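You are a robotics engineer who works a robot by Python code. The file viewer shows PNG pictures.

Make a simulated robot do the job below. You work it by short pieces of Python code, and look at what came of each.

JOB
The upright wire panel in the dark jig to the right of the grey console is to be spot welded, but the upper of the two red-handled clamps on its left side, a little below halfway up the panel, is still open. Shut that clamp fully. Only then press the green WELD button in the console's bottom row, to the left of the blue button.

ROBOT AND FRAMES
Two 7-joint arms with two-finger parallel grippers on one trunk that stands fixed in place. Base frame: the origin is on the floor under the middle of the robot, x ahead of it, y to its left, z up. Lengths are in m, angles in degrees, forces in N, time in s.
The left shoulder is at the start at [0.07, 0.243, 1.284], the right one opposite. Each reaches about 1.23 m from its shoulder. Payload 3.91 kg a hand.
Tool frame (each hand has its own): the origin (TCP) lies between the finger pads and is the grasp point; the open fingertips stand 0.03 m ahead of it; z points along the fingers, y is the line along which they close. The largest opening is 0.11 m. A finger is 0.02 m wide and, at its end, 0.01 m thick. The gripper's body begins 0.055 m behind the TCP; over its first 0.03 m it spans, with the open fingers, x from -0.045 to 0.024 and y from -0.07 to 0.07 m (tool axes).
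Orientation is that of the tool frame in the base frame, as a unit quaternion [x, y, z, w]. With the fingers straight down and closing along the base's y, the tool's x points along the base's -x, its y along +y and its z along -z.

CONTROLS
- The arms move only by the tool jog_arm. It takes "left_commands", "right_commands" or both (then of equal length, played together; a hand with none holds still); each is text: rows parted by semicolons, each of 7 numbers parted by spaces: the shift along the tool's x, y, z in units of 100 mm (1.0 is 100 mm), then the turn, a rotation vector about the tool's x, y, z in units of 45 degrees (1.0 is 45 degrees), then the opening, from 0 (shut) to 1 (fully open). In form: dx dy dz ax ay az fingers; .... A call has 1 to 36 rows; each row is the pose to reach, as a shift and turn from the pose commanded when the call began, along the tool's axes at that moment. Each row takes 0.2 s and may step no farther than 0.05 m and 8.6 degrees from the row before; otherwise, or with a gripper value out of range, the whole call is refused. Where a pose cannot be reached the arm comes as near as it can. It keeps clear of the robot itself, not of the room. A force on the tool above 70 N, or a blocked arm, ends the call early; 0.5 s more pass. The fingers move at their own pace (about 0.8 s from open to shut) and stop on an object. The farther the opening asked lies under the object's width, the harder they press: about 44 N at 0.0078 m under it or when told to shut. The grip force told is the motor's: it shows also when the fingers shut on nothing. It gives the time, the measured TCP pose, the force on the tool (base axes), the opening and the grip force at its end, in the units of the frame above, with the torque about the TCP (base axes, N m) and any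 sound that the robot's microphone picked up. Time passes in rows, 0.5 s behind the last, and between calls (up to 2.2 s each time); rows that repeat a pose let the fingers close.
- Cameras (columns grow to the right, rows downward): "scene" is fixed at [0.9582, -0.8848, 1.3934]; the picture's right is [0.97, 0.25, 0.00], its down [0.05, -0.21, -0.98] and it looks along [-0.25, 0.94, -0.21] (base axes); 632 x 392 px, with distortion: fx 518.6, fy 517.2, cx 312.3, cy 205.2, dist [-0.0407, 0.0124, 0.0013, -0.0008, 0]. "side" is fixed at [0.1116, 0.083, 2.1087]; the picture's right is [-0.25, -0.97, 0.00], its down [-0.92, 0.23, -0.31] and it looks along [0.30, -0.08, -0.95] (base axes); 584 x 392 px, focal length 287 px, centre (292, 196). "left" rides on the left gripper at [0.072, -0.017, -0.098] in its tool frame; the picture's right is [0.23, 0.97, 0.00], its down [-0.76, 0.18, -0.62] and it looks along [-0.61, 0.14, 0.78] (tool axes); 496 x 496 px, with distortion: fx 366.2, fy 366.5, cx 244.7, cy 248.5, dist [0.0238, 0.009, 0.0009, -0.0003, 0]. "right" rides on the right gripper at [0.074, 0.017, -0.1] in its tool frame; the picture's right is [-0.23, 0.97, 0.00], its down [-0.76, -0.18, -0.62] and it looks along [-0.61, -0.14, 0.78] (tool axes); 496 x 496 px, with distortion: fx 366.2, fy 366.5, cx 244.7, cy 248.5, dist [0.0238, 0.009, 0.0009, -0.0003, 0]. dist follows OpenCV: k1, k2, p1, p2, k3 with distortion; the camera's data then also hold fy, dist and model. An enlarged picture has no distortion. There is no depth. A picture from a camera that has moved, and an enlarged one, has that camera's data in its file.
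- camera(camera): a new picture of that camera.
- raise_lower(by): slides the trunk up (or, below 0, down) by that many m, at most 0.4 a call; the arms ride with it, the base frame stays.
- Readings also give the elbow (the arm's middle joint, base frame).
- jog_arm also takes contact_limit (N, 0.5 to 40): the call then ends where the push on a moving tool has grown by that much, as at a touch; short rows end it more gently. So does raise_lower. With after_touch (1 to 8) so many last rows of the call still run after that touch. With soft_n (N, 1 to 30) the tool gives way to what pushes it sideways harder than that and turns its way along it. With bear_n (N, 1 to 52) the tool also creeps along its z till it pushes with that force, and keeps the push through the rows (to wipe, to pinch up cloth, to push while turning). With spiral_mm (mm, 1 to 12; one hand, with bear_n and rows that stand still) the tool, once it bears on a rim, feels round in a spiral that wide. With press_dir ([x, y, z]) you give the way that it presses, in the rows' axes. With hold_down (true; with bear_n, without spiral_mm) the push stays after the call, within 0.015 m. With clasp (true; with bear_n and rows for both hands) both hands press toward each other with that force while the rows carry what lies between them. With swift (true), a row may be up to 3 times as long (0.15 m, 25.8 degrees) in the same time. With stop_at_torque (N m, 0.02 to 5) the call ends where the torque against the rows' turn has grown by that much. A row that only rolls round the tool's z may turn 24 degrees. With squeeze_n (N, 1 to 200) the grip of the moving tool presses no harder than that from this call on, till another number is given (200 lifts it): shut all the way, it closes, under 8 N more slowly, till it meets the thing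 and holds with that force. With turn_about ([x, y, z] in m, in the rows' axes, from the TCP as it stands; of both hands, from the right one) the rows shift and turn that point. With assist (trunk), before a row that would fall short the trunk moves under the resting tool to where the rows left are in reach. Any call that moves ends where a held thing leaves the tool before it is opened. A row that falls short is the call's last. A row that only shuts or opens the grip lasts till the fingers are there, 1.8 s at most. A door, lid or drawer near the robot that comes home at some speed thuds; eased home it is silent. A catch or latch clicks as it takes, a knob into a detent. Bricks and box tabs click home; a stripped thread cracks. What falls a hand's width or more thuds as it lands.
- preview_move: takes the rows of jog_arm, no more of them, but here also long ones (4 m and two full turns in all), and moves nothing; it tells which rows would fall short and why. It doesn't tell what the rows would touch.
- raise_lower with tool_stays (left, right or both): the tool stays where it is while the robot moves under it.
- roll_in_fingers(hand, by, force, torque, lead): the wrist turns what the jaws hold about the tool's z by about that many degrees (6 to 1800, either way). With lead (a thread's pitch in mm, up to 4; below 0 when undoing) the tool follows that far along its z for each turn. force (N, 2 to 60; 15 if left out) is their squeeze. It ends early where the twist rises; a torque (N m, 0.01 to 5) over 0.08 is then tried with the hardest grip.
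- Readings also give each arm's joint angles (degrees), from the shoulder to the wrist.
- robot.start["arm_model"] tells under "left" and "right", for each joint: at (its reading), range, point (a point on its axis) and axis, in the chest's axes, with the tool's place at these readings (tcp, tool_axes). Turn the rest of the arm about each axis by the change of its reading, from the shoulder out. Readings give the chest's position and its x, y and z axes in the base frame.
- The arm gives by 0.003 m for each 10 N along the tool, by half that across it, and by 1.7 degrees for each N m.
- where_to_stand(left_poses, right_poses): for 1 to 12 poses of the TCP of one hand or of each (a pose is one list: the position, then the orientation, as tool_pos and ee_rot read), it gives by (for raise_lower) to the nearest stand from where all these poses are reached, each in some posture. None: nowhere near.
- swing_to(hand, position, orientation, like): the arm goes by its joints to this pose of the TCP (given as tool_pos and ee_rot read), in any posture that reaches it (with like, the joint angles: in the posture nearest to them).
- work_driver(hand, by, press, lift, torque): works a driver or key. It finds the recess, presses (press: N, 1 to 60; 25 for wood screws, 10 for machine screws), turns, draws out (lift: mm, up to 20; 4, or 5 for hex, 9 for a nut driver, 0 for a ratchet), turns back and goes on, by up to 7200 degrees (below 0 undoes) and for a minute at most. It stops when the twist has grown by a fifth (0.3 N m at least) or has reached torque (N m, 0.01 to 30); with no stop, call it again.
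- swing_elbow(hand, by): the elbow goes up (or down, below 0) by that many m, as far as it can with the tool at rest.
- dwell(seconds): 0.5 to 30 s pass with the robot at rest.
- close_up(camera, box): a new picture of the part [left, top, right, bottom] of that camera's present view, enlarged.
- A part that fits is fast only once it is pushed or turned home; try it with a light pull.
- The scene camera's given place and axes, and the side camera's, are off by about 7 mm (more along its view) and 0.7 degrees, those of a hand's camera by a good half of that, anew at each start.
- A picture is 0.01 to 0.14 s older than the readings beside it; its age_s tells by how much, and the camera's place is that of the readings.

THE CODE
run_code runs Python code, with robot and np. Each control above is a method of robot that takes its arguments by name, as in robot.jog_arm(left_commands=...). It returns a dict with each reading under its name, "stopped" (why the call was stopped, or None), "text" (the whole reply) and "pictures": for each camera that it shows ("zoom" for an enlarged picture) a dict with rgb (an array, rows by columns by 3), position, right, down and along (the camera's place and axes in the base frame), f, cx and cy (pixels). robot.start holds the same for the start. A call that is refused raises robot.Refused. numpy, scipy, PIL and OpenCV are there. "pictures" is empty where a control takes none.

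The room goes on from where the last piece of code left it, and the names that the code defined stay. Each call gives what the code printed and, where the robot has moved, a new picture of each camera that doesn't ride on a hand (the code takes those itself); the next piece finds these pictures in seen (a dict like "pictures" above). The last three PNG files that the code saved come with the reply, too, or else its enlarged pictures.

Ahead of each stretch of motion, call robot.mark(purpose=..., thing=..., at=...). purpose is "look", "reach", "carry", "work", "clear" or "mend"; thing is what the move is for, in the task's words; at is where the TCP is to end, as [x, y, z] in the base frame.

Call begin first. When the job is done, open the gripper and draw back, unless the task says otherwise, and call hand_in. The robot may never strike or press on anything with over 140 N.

Request:
begin()

```text
The code runs in /workdir/runs/start0.
t: 0.0
left_tool_pos: [0.4278, 0.1494, 0.7681]
left_ee_rot: [0.0, 1.0, 0.0, -0.001]
left_wrist_force: [-0.1, -0.2, -0.5]
left_wrist_torque: [0.0, -0.01, 0.01]
left_width: 0.1101
left_gripper_force: 0.2
left_joint angles: [-5.1, 23.4, -27.6, 132.8, 19.8, -115.1, 40.0]
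left_elbow: [0.0557, 0.4427, 0.7805]
right_tool_pos: [0.525, -0.1421, 1.4524]
right_ee_rot: [-0.001, 1.0, 0.0, -0.001]
right_wrist_force: [0.4, -0.2, 0.5]
right_wrist_torque: [0.0, 0.02, 0.0]
right_width: 0.1099
right_gripper_force: 0.2
right_joint angles: [106.2, 42.6, -62.5, 120.3, -57.9, 115.1, -92.0]
right_elbow: [0.4664, -0.585, 1.4206]
trunk travel left (down, up): [-0.729, 0.211]
chest position: [0.0078, -0.0001, 1.2827]
chest axes: [[1.0, 0.0004, -0.0062], [-0.0004, 1.0, 0.0007], [0.0062, -0.0007, 1.0]]
at 0 s; pictures: scene, side
```

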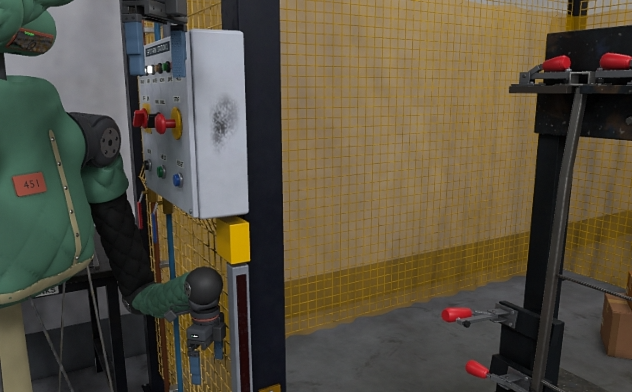

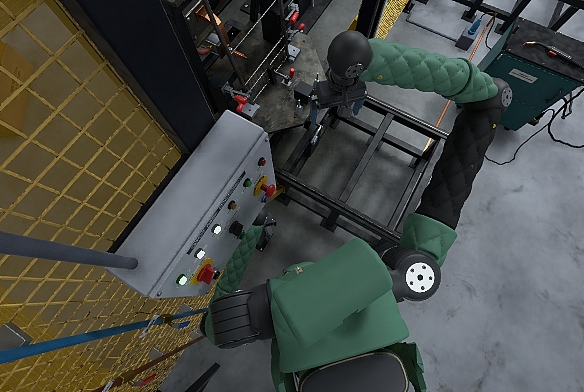

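```python
from PIL import Image
import json
print(robot.start.keys())
print({k:v for k,v in robot.start.items() if k not in ('pictures',)})
def save(p,name,s=1):
    im=Image.fromarray(p['rgb'])
    if s!=1: im=im.resize((int(im.width*s),int(im.height*s)),Image.LANCZOS)
    im.save(name)
z1=robot.close_up(camera='scene',box=[420,270,580,392])['pictures']['zoom']
z2=robot.close_up(camera='scene',box=[110,20,270,230])['pictures']['zoom']
z3=robot.close_up(camera='side',box=[200,0,340,140])['pictures']['zoom']
for z in (z1,z2,z3): print(z['rgb'].shape,{k:v for k,v in z.items() if k!='rgb'})
```

```text
dict_keys(['stopped', 'text', 't', 'left_tool_pos', 'left_ee_rot', 'left_wrist_force', 'left_wrist_torque', 'left_width', 'left_gripper_force', 'left_joint angles', 'left_elbow', 'right_tool_pos', 'right_ee_rot', 'right_wrist_force', 'right_wrist_torque', 'right_width', 'right_gripper_force', 'right_joint angles', 'right_elbow', 'trunk travel left (down, up)', 'chest position', 'chest axes', 'pictures', 'arm_model'])
{'stopped': None, 'text': 't: 0.0\nleft_tool_pos: [0.4278, 0.1494, 0.7681]\nleft_ee_rot: [0.0, 1.0, 0.0, -0.001]\nleft_wrist_force: [-0.1, -0.2, -0.5]\nleft_wrist_torque: [0.0, -0.01, 0.01]\nleft_width: 0.1101\nleft_gripper_force: 0.2\nleft_joint angles: [-5.1, 23.4, -27.6, 132.8, 19.8, -115.1, 40.0]\nleft_elbow: [0.0557, 0.4427, 0.7805]\nright_tool_pos: [0.525, -0.1421, 1.4524]\nright_ee_rot: [-0.001, 1.0, 0.0, -0.001]\nright_wrist_force: [0.4, -0.2, 0.5]\nright_wrist_torque: [0.0, 0.02, 0.0]\nright_width: 0.1099\nright_gripper_force: 0.2\nright_joint angles: [106.2, 42.6, -62.5, 120.3, -57.9, 115.1, -92.0]\nright_elbow: [0.4664, -0.585, 1.4206]\ntrunk travel left (down, up): [-0.729, 0.211]\nchest position: [0.0078, -0.0001, 1.2827]\nchest axes: [[1.0, 0.0004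, -0.0062], [-0.0004, 1.0, 0.0007], [0.0062, -0.0007, 1.0]]', 't': 0.0, 'left_tool_pos': [0.4278, 0.1494, 0.7681], 'left_ee_rot': [0.0, 1.0, 0.0, -0.001], 'left_wrist_force': [-0.1, -0.2, -0.5], 'left_wrist_torque': [0.0, -0.01, 0.01], 'left_width': 0.1101, 'left_gripper_force': 0.2, 'left_joint angles': [-5.1, 23.4, -27.6, 132.8, 19.8, -115.1, 40.0], 'left_elbow': [0.0557, 0.4427, 0.7805], 'right_tool_pos': [0.525, -0.1421, 1.4524], 'right_ee_rot': [-0.001, 1.0, 0.0, -0.001], 'right_wrist_force': [0.4, -0.2, 0.5], 'right_wrist_torque': [0.0, 0.02, 0.0], 'right_width': 0.1099, 'right_gripper_force': 0.2, 'right_joint angles': [106.2, 42.6, -62.5, 120.3, -57.9, 115.1, -92.0], 'right_elbow': [0.4664, -0.585, 1.4206], 'trunk travel left (down, up)': [-0.729, 0.211], 'chest position': [0.0078, -0.0001, 1.2827], 'chest axes': [[1.0, 0.0004, -0.0062], [-0.0004, 1.0, 0.0007], [0.0062, -0.0007, 1.0]], 'arm_model': {'left': {'at': [-5.09, 23.41, -27.6, 132.77, 19.83, -115.15, 40.01], 'range': [[-66.0, 170.0], [-23.0, 147.0], [-147.0, 147.0], [2.0, 144.0], [-164.0, 164.0], [-115.0, 115.0], [-172.0, 172.0]], 'point': [[0.062, 0.1568, 0.001], [0.062, 0.2434, 0.0009], [0.0497, 0.3078, -0.1475], [0.0532, 0.4422, -0.5033], [0.1831, 0.3494, -0.4655], [0.4168, 0.152, -0.3185], [0.4174, 0.1519, -0.3735]], 'axis': [[0.0, -1.0, 0.0007], [0.9966, -0.0001, -0.0825], [0.0758, -0.3967, 0.9148], [-0.4907, -0.8135, -0.3121], [-0.6886, 0.5816, -0.4331], [-0.6427, -0.766, -0.0067], [-0.0113, 0.0007, 0.9999]], 'slides': [False, False, False, False, False, False, False], 'tcp': [0.419, 0.1518, -0.5085], 'tool_axes': [[-0.9999, -0.0002, -0.0113], [-0.0002, 1.0, -0.0007], [0.0113, -0.0007, -0.9999]]}, 'right': {'at': [106.19, 42.56, -62.47, 120.35, -57.89, 115.06, -91.95], 'range': [[-66.0, 170.0], [-23.0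, 147.0], [-147.0, 147.0], [2.0, 144.0], [-164.0, 164.0], [-115.0, 115.0], [-172.0, 172.0]], 'point': [[0.062, -0.1549, 0.0012], [0.062, -0.2416, 0.0013], [0.1765, -0.3513, 0.0354], [0.4603, -0.583, 0.1378], [0.4953, -0.4477, 0.2236], [0.5041, -0.1402, 0.3672], [0.5047, -0.1403, 0.3122]], 'axis': [[0.0, -1.0, 0.0007], [0.2848, -0.0007, -0.9586], [0.7061, -0.6762, 0.2103], [-0.5522, -0.3399, 0.7613], [0.0257, 0.9057, 0.4231], [-0.9994, 0.0338, -0.0115], [0.0115, -0.001, -0.9999]], 'slides': [False, False, False, False, False, False, False], 'tcp': [0.5063, -0.1404, 0.1772], 'tool_axes': [[-0.9999, -0.0003, -0.0115], [-0.0003, 1.0, -0.001], [0.0115, -0.001, -0.9999]]}}}
(389, 632, 3) {'position': array([ 0.9582, -0.8848,  1.3934]), 'right': array([0.967 , 0.2547, 0.    ]), 'down': array([ 0.0544, -0.2066, -0.9769]), 'along': array([-0.2488,  0.9447, -0.2136]), 'f': 1619.4, 'cx': -277.0, 'cy': -203.3, 'age_s': 0.039}
(389, 632, 3) {'position': array([ 0.9582, -0.8848,  1.3934]), 'right': array([0.967 , 0.2547, 0.    ]), 'down': array([ 0.0544, -0.2066, -0.9769]), 'along': array([-0.2488,  0.9447, -0.2136]), 'f': 948.6, 'cx': 541.6, 'cy': 343.7, 'age_s': 0.039}
(392, 584, 3) {'position': array([0.1116, 0.083 , 2.1087]), 'right': array([-0.2462, -0.9692,  0.    ]), 'down': array([-0.92  ,  0.2337, -0.3145]), 'along': array([ 0.3048, -0.0774, -0.9493]), 'f': 803.2, 'cx': 353.6, 'cy': 548.8, 'age_s': 0.03}
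at 0 s; pictures: 002_zoom.png, 003_zoom.png, 004_zoom.png
```

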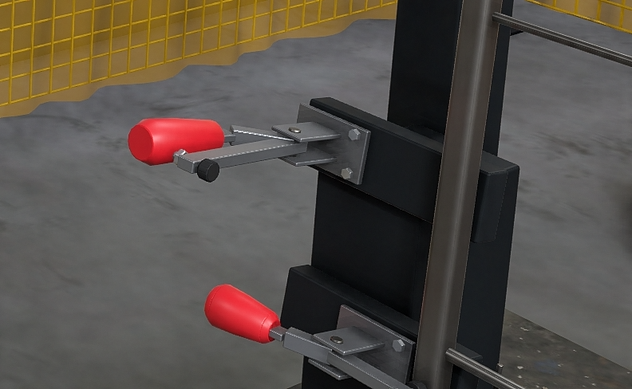

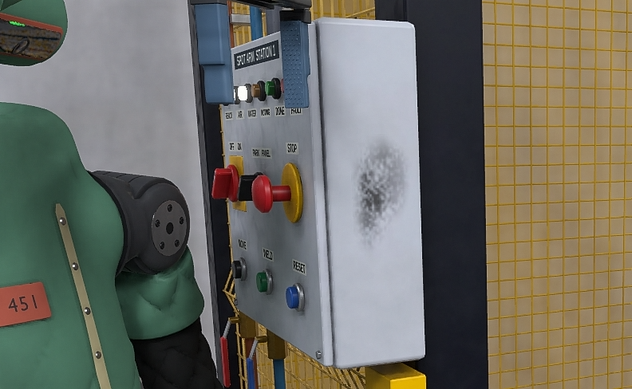

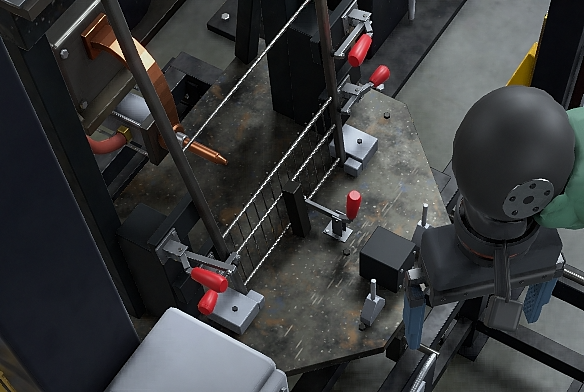

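```python
def zoom(cam,box,name=None,s=1.6):
    z=robot.close_up(camera=cam,box=box)['pictures']['zoom']
    if name: save(z,name,s)
    return z
za=zoom('scene',[435,290,540,355],'a.png',2)
zb=zoom('side',[205,65,275,125],'b.png',2)
zc=zoom('scene',[440,330,560,392],'c.png',2)
for z in (za,zb,zc): print(z['rgb'].shape,{k:v for k,v in z.items() if k!='rgb'})
```

```text
(389, 632, 3) {'position': array([ 0.9582, -0.8848,  1.3934]), 'right': array([0.967 , 0.2547, 0.    ]), 'down': array([ 0.0544, -0.2066, -0.9769]), 'along': array([-0.2488,  0.9447, -0.2136]), 'f': 3042.5, 'cx': -720.6, 'cy': -500.2, 'age_s': 0.039}
(392, 584, 3) {'position': array([0.1116, 0.083 , 2.1087]), 'right': array([-0.2462, -0.9692,  0.    ]), 'down': array([-0.92  ,  0.2337, -0.3145]), 'along': array([ 0.3048, -0.0774, -0.9493]), 'f': 1874.1, 'cx': 631.7, 'cy': 855.9, 'age_s': 0.03}
(389, 632, 3) {'position': array([ 0.9582, -0.8848,  1.3934]), 'right': array([0.967 , 0.2547, 0.    ]), 'down': array([ 0.0544, -0.2066, -0.9769]), 'along': array([-0.2488,  0.9447, -0.2136]), 'f': 2668.9, 'cx': -660.6, 'cy': -616.2, 'age_s': 0.039}
at 0 s; pictures: a.png, b.png, c.png
```

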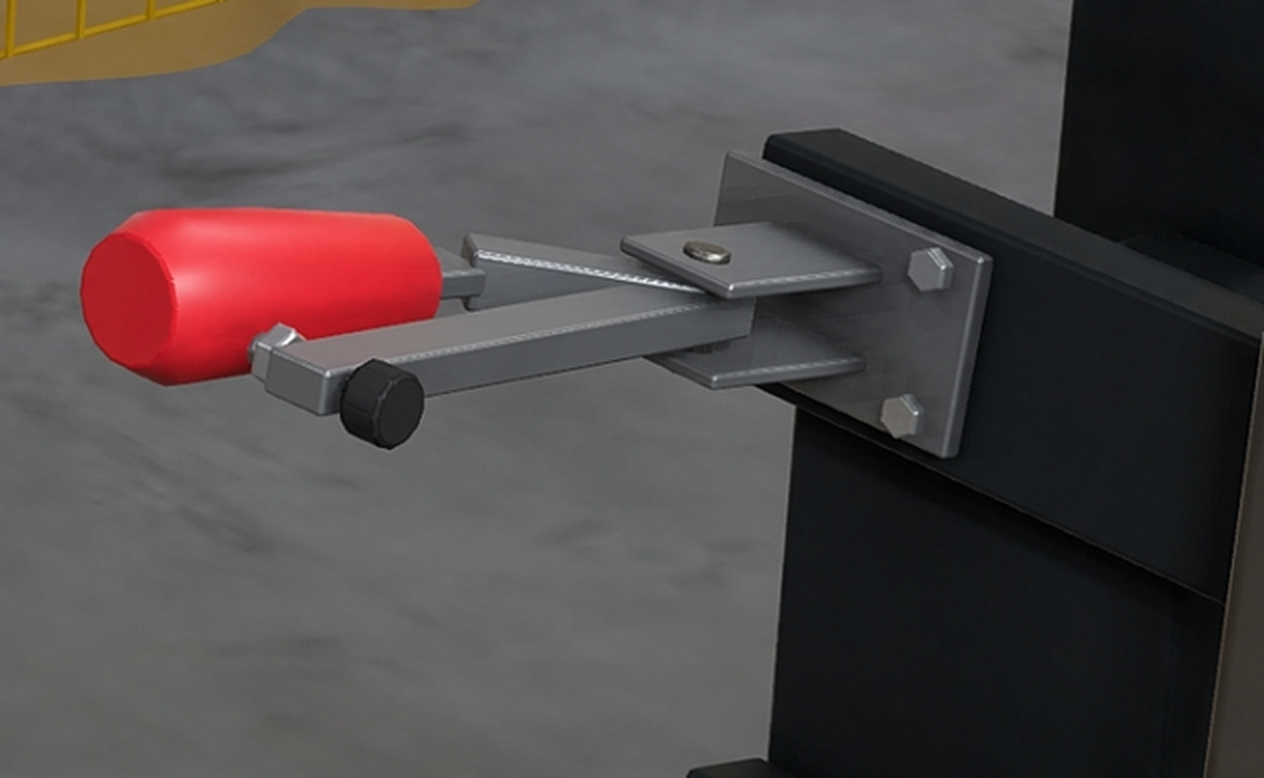

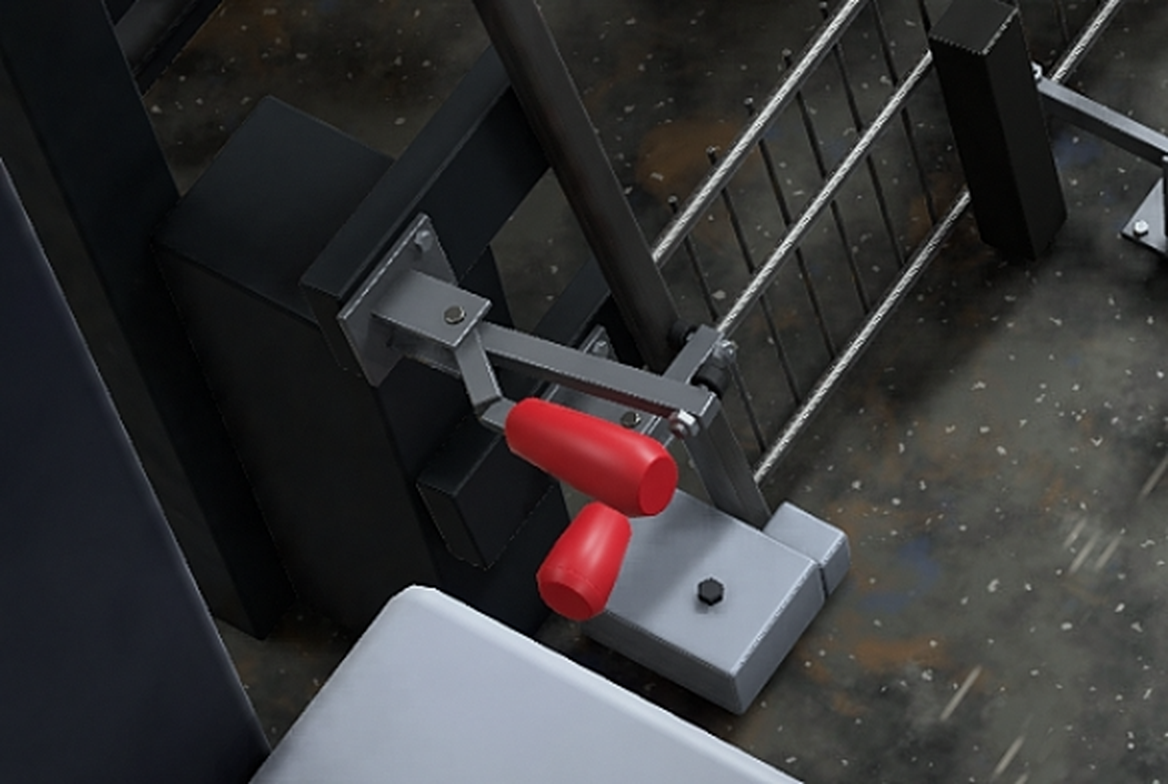

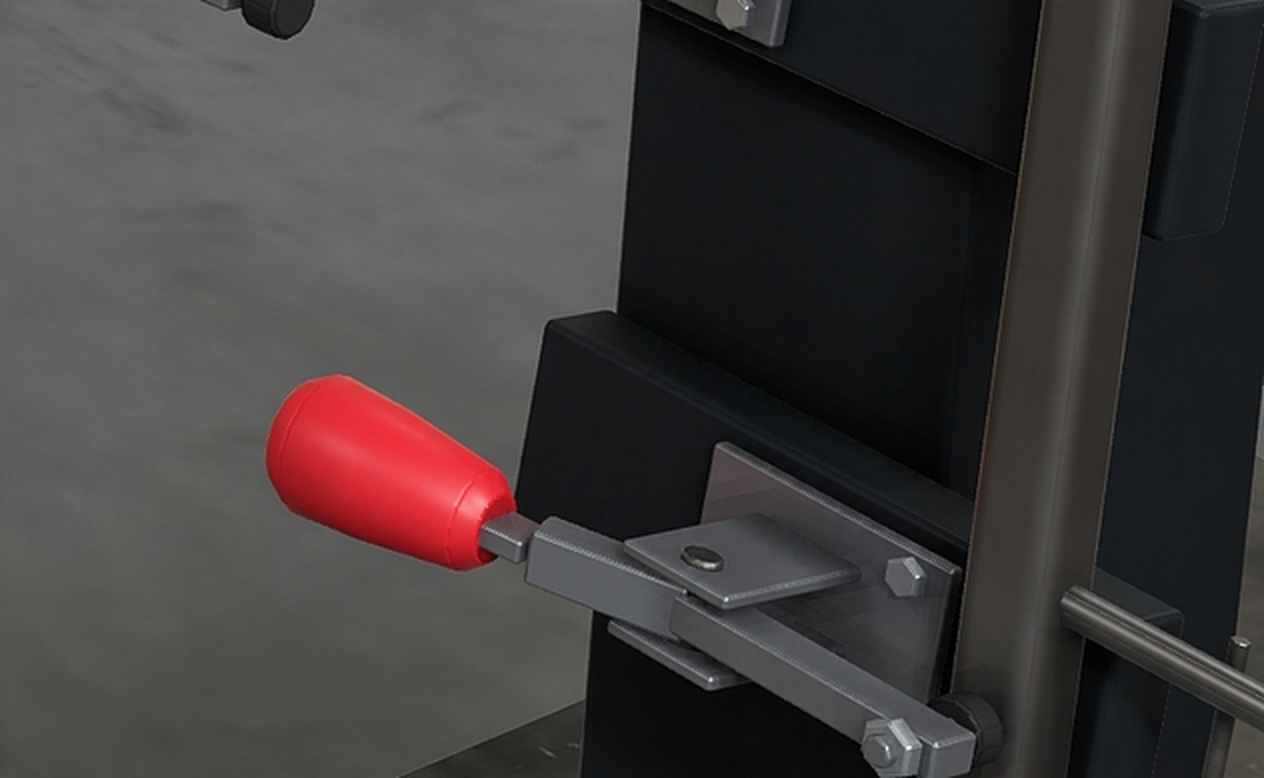

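```python
np.set_printoptions(precision=4,suppress=True)
def ray(z,u,v,s=1):
    u=(u+.5)/s-.5; v=(v+.5)/s-.5
    d=z['along']+z['right']*(u-z['cx'])/z['f']+z['down']*(v-z['cy'])/z['f']
    return np.array(z['position']),d/np.linalg.norm(d)
def tri(*rs):
    A=np.zeros((3,3));b=np.zeros(3)
    for o,d in rs:
        M=np.eye(3)-np.outer(d,d);A+=M;b+=M@o
    p=np.linalg.solve(A,b)
    return p,[round(float(np.linalg.norm(np.cross(p-o,d))),4) for o,d in rs]
def proj(z,p,s=1):
    q=np.array(p)-z['position']
    w=q@z['along']
    return np.array([(z['cx']+z['f']*(q@z['right'])/w+.5)*s-.5,(z['cy']+z['f']*(q@z['down'])/w+.5)*s-.5])
pts={
'pivotU':((707,250),(454,314)),
'hendU':((127,298),(657,486)),
'hbaseU':((432,285),(512,422)),
'plateTL':((730,153),(339,318)),
'plateTR':((988,258),(424,214)),
'armend':((300,358),(703,412)),
'barTL':((768,141),(300,283)),
'bolt':((932,268),(423,240)),
}
P={}
for k,(a,b) in pts.items():
    P[k],e=tri(ray(za,*a,2),ray(zb,*b,2));print(k,P[k],e)
for k,(a,b) in {'pivotL':((702,556),(631,418)),'hendL':((295,428),(570,595)),'boltL':((907,575),(598,347)),'nutL':((880,748),(728,352))}.items():
    P[k],e=tri(ray(zc,*a,2),ray(zb,*b,2));print(k,P[k],e)
zd=zoom('scene',[130,140,205,200],'a.png',2)
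ze=zoom('side',[180,130,300,290],'b.png',2)
zf=zoom('side',[230,150,290,230],'c.png',2)
```

```text
pivotU [1.0686 0.1436 0.9669] [0.0041, 0.0041]
hendU [0.9734 0.0861 0.9723] [0.0042, 0.0042]
hbaseU [1.0235 0.1321 0.96  ] [0.0036, 0.0036]
plateTL [1.0755 0.1845 0.9686] [0.0043, 0.0043]
plateTR [1.1134 0.1464 0.9692] [0.0038, 0.0038]
armend [0.9998 0.0641 0.9742] [0.0033, 0.0033]
barTL [1.0861 0.1943 0.9711] [0.009, 0.009]
bolt [1.1052 0.149  0.9655] [0.004, 0.004]
pivotL [1.0975 0.0903 0.8539] [0.0042, 0.0042]
hendL [1.0261 0.1294 0.8487] [0.0046, 0.0046]
boltL [1.1347 0.0965 0.8524] [0.0046, 0.0046]
nutL [1.1244 0.0462 0.8459] [0.0049, 0.0049]
at 0 s; pictures: a.png, b.png, c.png
```

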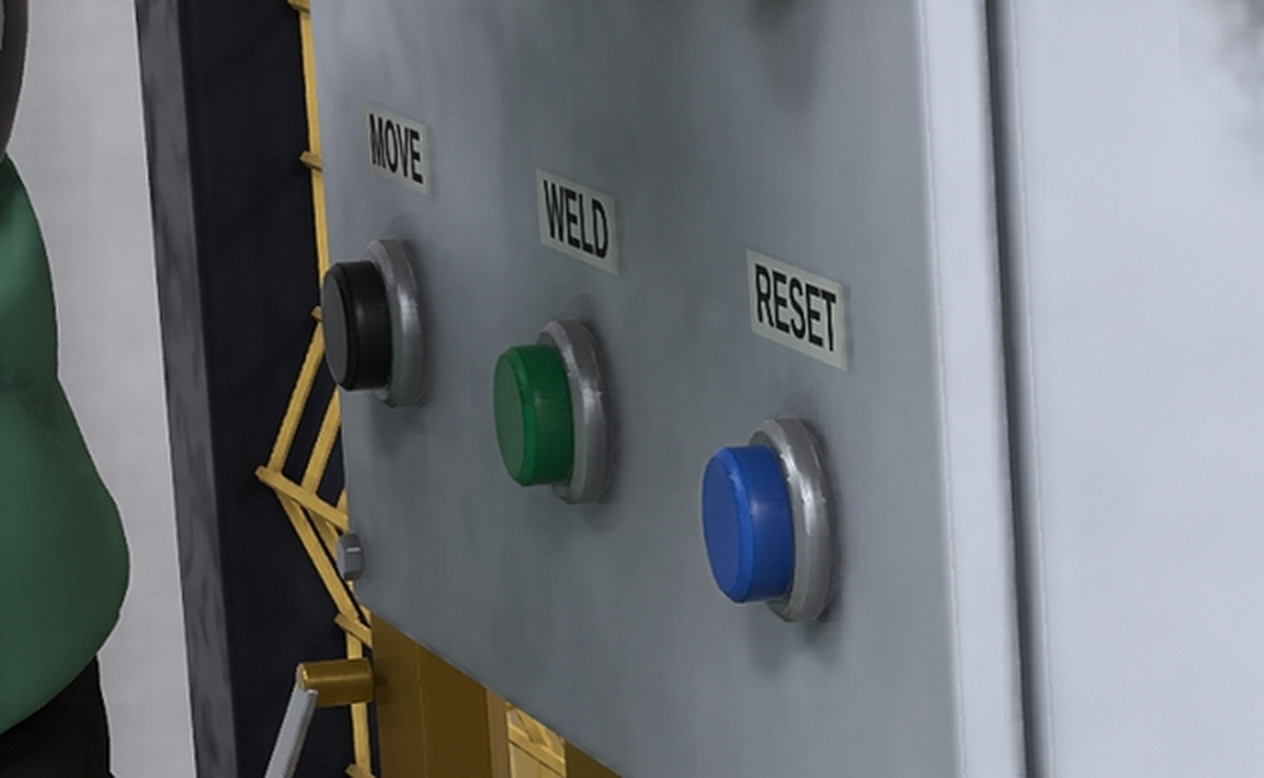

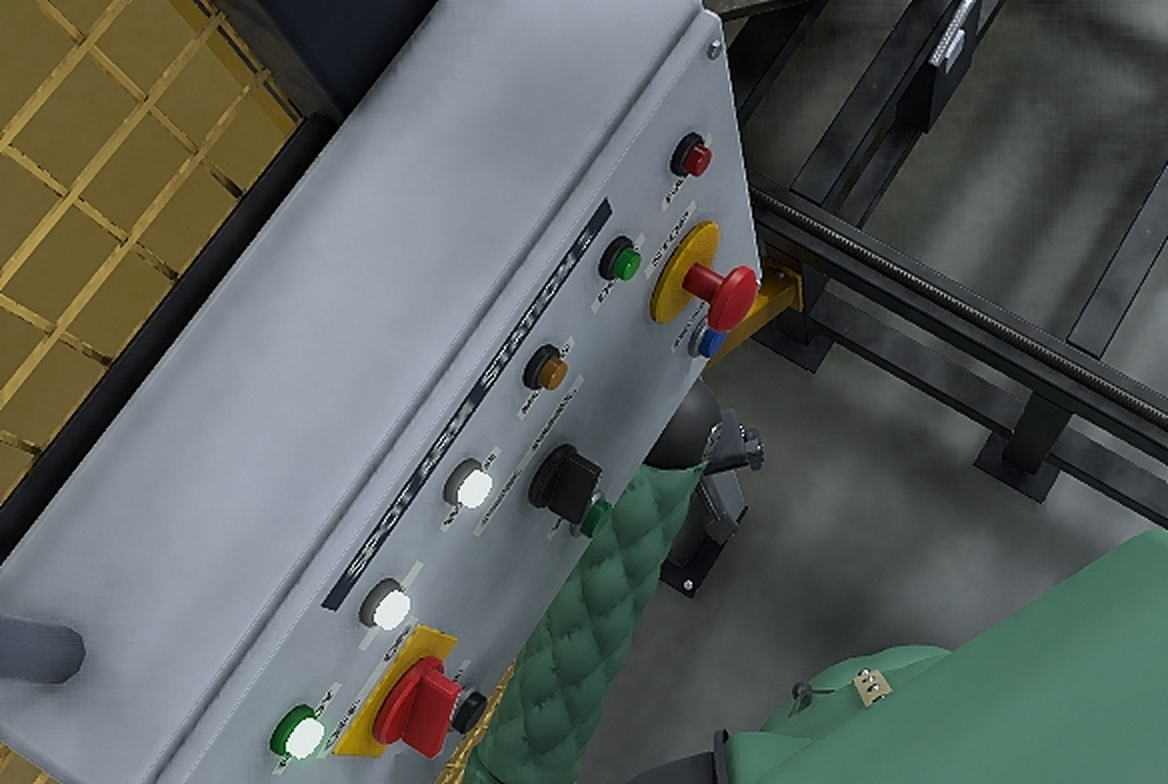

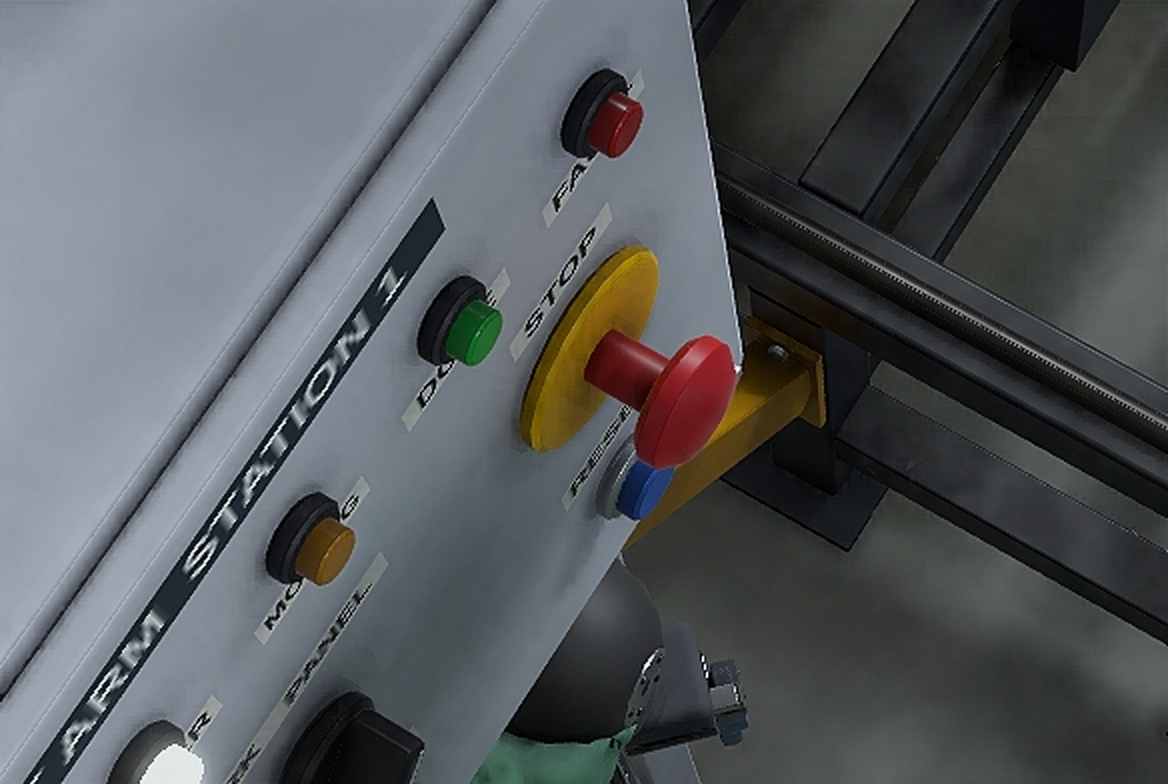

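```python
for k,(a,b) in {'green':((511,417),(603,521)),'blue':((722,527),(716,346)),'black':((338,327),(475,716))}.items():
    P[k],e=tri(ray(zd,*a,2),ray(ze,*b,2));print(k,P[k],e)
P['estop'],e=tri(ray(z2,258,193),ray(ze,738,301,2));print(P['estop'],e)
S=robot.start['pictures']
print({k:{a:b for a,b in v.items() if a!='rgb'} for k,v in S.items()})
zs=zoom('scene',[0,0,632,392],'a.png',2)
zt=zoom('side',[0,0,584,392],'b.png',2)
zu=zoom('side',[140,0,430,190],'c.png',2)
```

```text
green [0.3046 0.1878 1.2114] [0.0036, 0.0036]
blue [0.4015 0.0916 1.2112] [0.0038, 0.0038]
black [0.2057 0.2878 1.2108] [0.0035, 0.0035]
[0.3843 0.0711 1.3331] [0.0051, 0.0051]
{'scene': {'position': array([ 0.9582, -0.8848,  1.3934]), 'right': array([0.967 , 0.2547, 0.    ]), 'down': array([ 0.0544, -0.2066, -0.9769]), 'along': array([-0.2488,  0.9447, -0.2136]), 'f': 518.6, 'cx': 312.3, 'cy': 205.2, 'fy': 517.2, 'dist': array([-0.0407,  0.0124,  0.0013, -0.0008,  0.    ]), 'model': 'radial', 'age_s': 0.039}, 'right': {'position': array([ 0.4516, -0.1251,  1.552 ]), 'right': array([0.2254, 0.9742, 0.0002]), 'down': array([ 0.7637, -0.1769,  0.6208]), 'along': array([ 0.6049, -0.1399, -0.784 ]), 'f': 366.2, 'cx': 244.7, 'cy': 248.5, 'fy': 366.5, 'dist': array([ 0.0238,  0.009 ,  0.0009, -0.0003,  0.    ]), 'model': 'radial', 'age_s': 0.035}, 'left': {'position': array([0.3571, 0.1346, 0.8684]), 'right': array([-0.2273,  0.9738, -0.0008]), 'down': array([0.7614, 0.1781, 0.6234]), 'along': array([ 0.6073,  0.1411, -0.7819]), 'f': 366.2, 'cx': 244.7, 'cy': 248.5, 'fy': 366.5, 'dist': array([ 0.0238,  0.009 ,  0.0009, -0.0003,  0.    ]), 'model': 'radial', 'age_s': 0.023}, 'side': {'position': array([0.1116, 0.083 , 2.1087]), 'right': array([-0.2462, -0.9692,  0.    ]), 'down': array([-0.92  ,  0.2337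, -0.3145]), 'along': array([ 0.3048, -0.0774, -0.9493]), 'f': 286.8, 'cx': 292.0, 'cy': 196.0, 'age_s': 0.03}}
at 0 s; pictures: a.png, b.png, c.png
```

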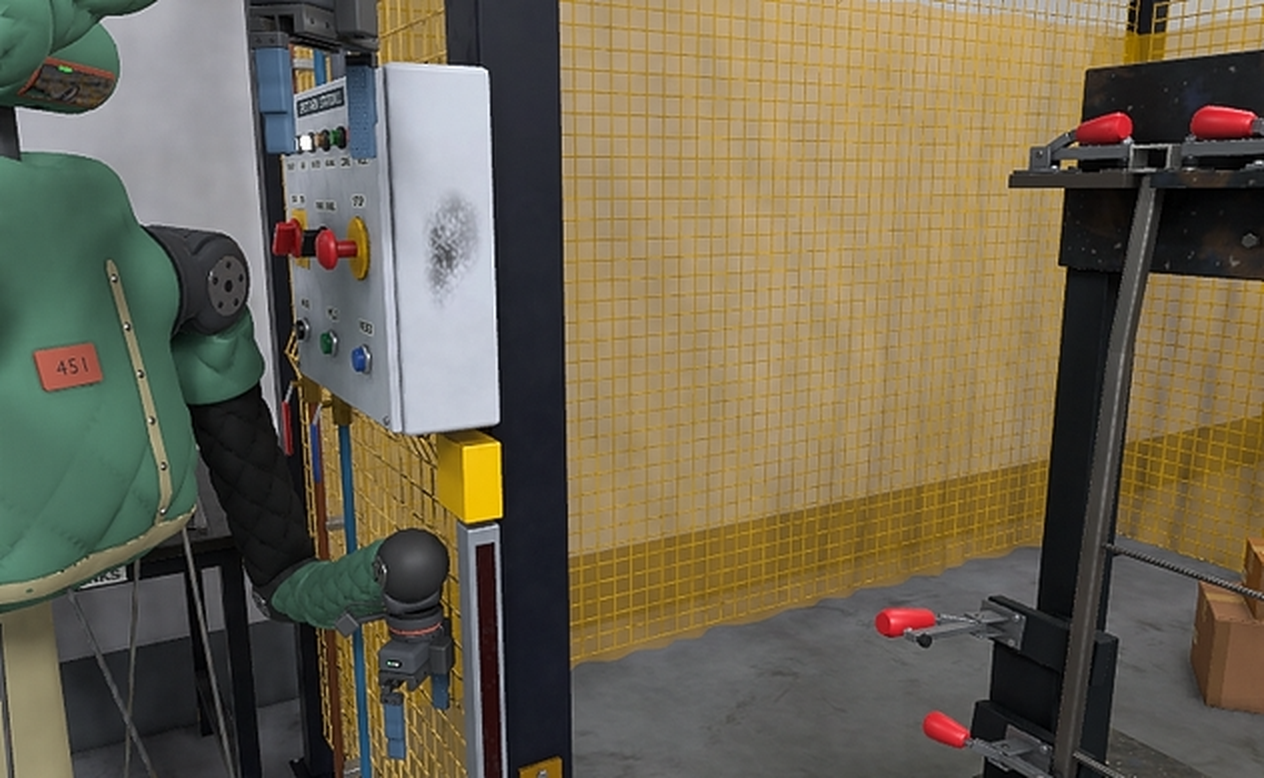

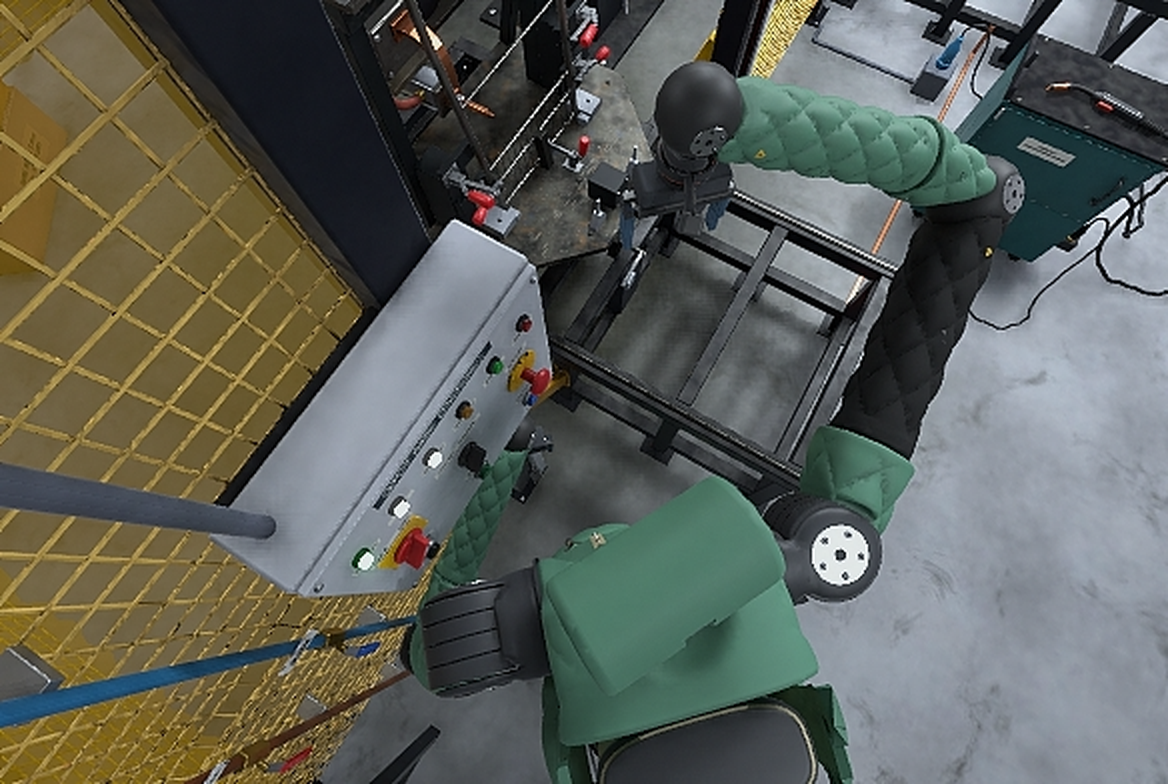

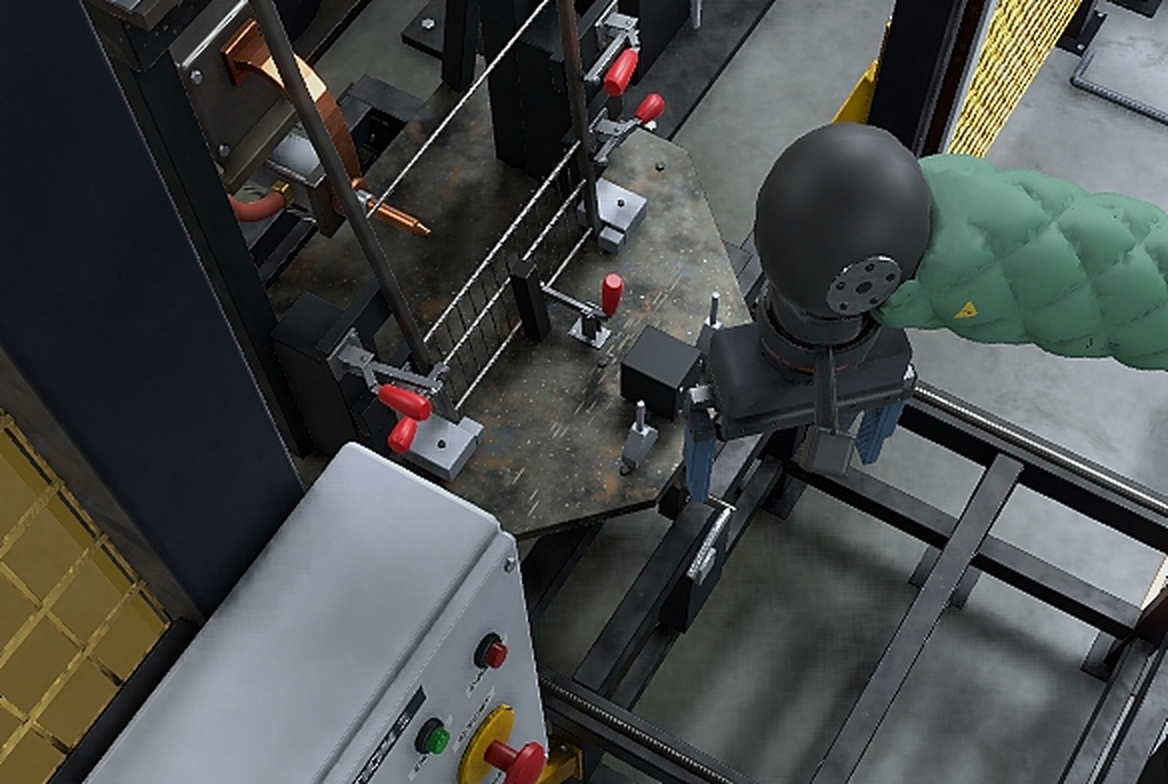

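```python
n=np.array([1,1,0])/2**.5; t=np.array([-1,1,0])/2**.5
def nt(p): return np.array([p@n,p@t,p[2]])
for k,(a,b) in {'cons_top_front':((385,66),(528,262)),'cons_top_back':((487,68),(455,220))}.items():
    P[k],e=tri(ray(zs,*a,2),ray(zt,*b,2));print(k,P[k],e)
for k in P: print(k,nt(P[k]))
pr=robot.camera(camera='right')['pictures']['right']; pl=robot.camera(camera='left')['pictures']['left']
save(pr,'a.png',1.6);save(pl,'b.png',1.6)
```

```text
cons_top_front [0.4723 0.0577 1.513 ] [0.0043, 0.0043]
cons_top_back [0.5483 0.1312 1.5171] [0.0036, 0.0036]
pivotU [ 0.8572 -0.6541  0.9669]
hendU [ 0.7492 -0.6274  0.9723]
hbaseU [ 0.8171 -0.6303  0.96  ]
plateTL [ 0.891  -0.6301  0.9686]
plateTR [ 0.8908 -0.6838  0.9692]
armend [ 0.7523 -0.6616  0.9742]
barTL [ 0.9054 -0.6306  0.9711]
bolt [ 0.8868 -0.6762  0.9655]
pivotL [ 0.8399 -0.7122  0.8539]
hendL [ 0.817  -0.6341  0.8487]
boltL [ 0.8706 -0.7341  0.8524]
nutL [ 0.8278 -0.7624  0.8459]
green [ 0.3482 -0.0826  1.2114]
blue [ 0.3487 -0.2191  1.2112]
black [0.3489 0.0581 1.2108]
estop [ 0.322  -0.2214  1.3331]
cons_top_front [ 0.3748 -0.2931  1.513 ]
cons_top_back [ 0.4804 -0.2949  1.5171]
at 0 s; pictures: a.png, b.png
```

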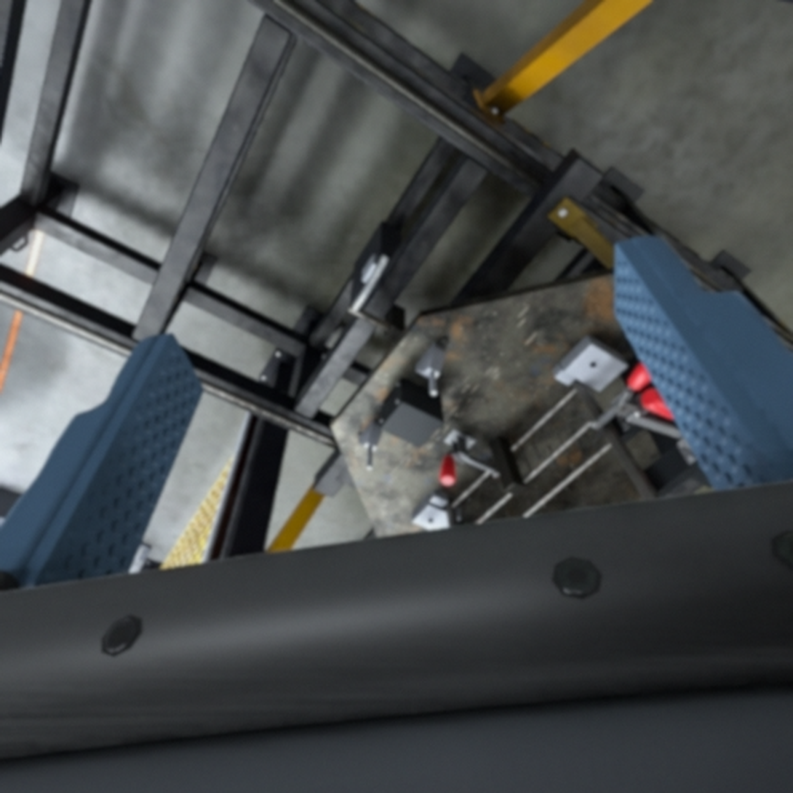

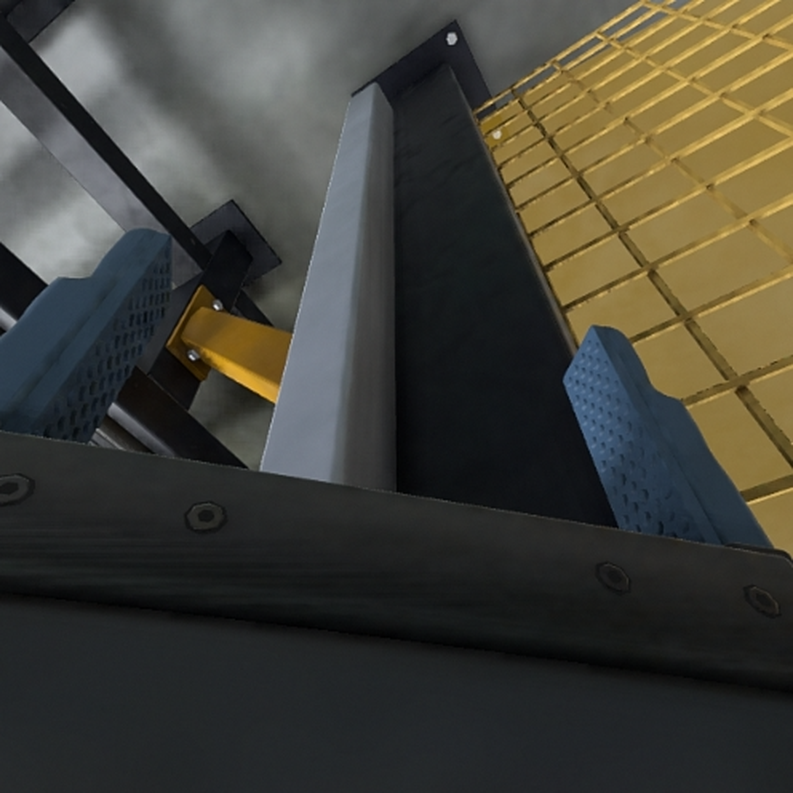

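```python
def onz(z,u,v,h,s=2):
    o,d=ray(z,u,v,s); return nt(o+d*(h-o[2])/d[2])
zg=zoom('side',[222,86,258,116],'a.png',2)
print('scene upper')
for k,(u,v,h) in {'pivot':(707,250,.9669),'hend':(127,298,.957),'hbase':(432,285,.957),'kink':(472,245,.962),'armend':(300,358,.961),'pad':(392,410,.957)}.items():
    print(k,onz(za,u,v,h))
print('side upper')
for k,(u,v,h) in {'pivot':(454,314,.9669),'hend':(657,486,.957),'hbase':(512,422,.957),'kink':(484,408,.962),'armend':(703,412,.961)}.items():
    print(k,onz(zb,u,v,h))
print('side lower')
for k,(u,v,h) in {'pivot':(631,418,.854),'hend':(570,595,.844),'hbase':(605,508,.844)}.items():
    print(k,onz(zb,u,v,h))
print('scene lower')
for k,(u,v,h) in {'pivot':(702,556,.854),'hend':(300,428,.844),'hbase':(497,530,.844),'kink':(545,524,.849)}.items():
    print(k,onz(zc,u,v,h))
zh=zoom('side',[275,0,320,35],'b.png',2)
```

```text
scene upper
pivot [ 0.8497 -0.6564  0.9669]
hend [ 0.7672 -0.6053  0.957 ]
hbase [ 0.816  -0.6277  0.957 ]
kink [ 0.8257 -0.6272  0.962 ]
armend [ 0.7684 -0.6433  0.961 ]
pad [ 0.7734 -0.659   0.957 ]
side upper
pivot [ 0.8616 -0.6572  0.9669]
hend [ 0.7618 -0.6385  0.957 ]
hbase [ 0.8226 -0.6344  0.957 ]
kink [ 0.8319 -0.6316  0.962 ]
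armend [ 0.7629 -0.6715  0.961 ]
side lower
pivot [ 0.8443 -0.7152  0.854 ]
hend [ 0.8243 -0.6393  0.844 ]
hbase [ 0.8351 -0.68    0.844 ]
scene lower
pivot [ 0.8332 -0.7135  0.854 ]
hend [ 0.8174 -0.6304  0.844 ]
hbase [ 0.8213 -0.6765  0.844 ]
kink [ 0.8239 -0.6853  0.849 ]
at 0 s; pictures: a.png, b.png
```

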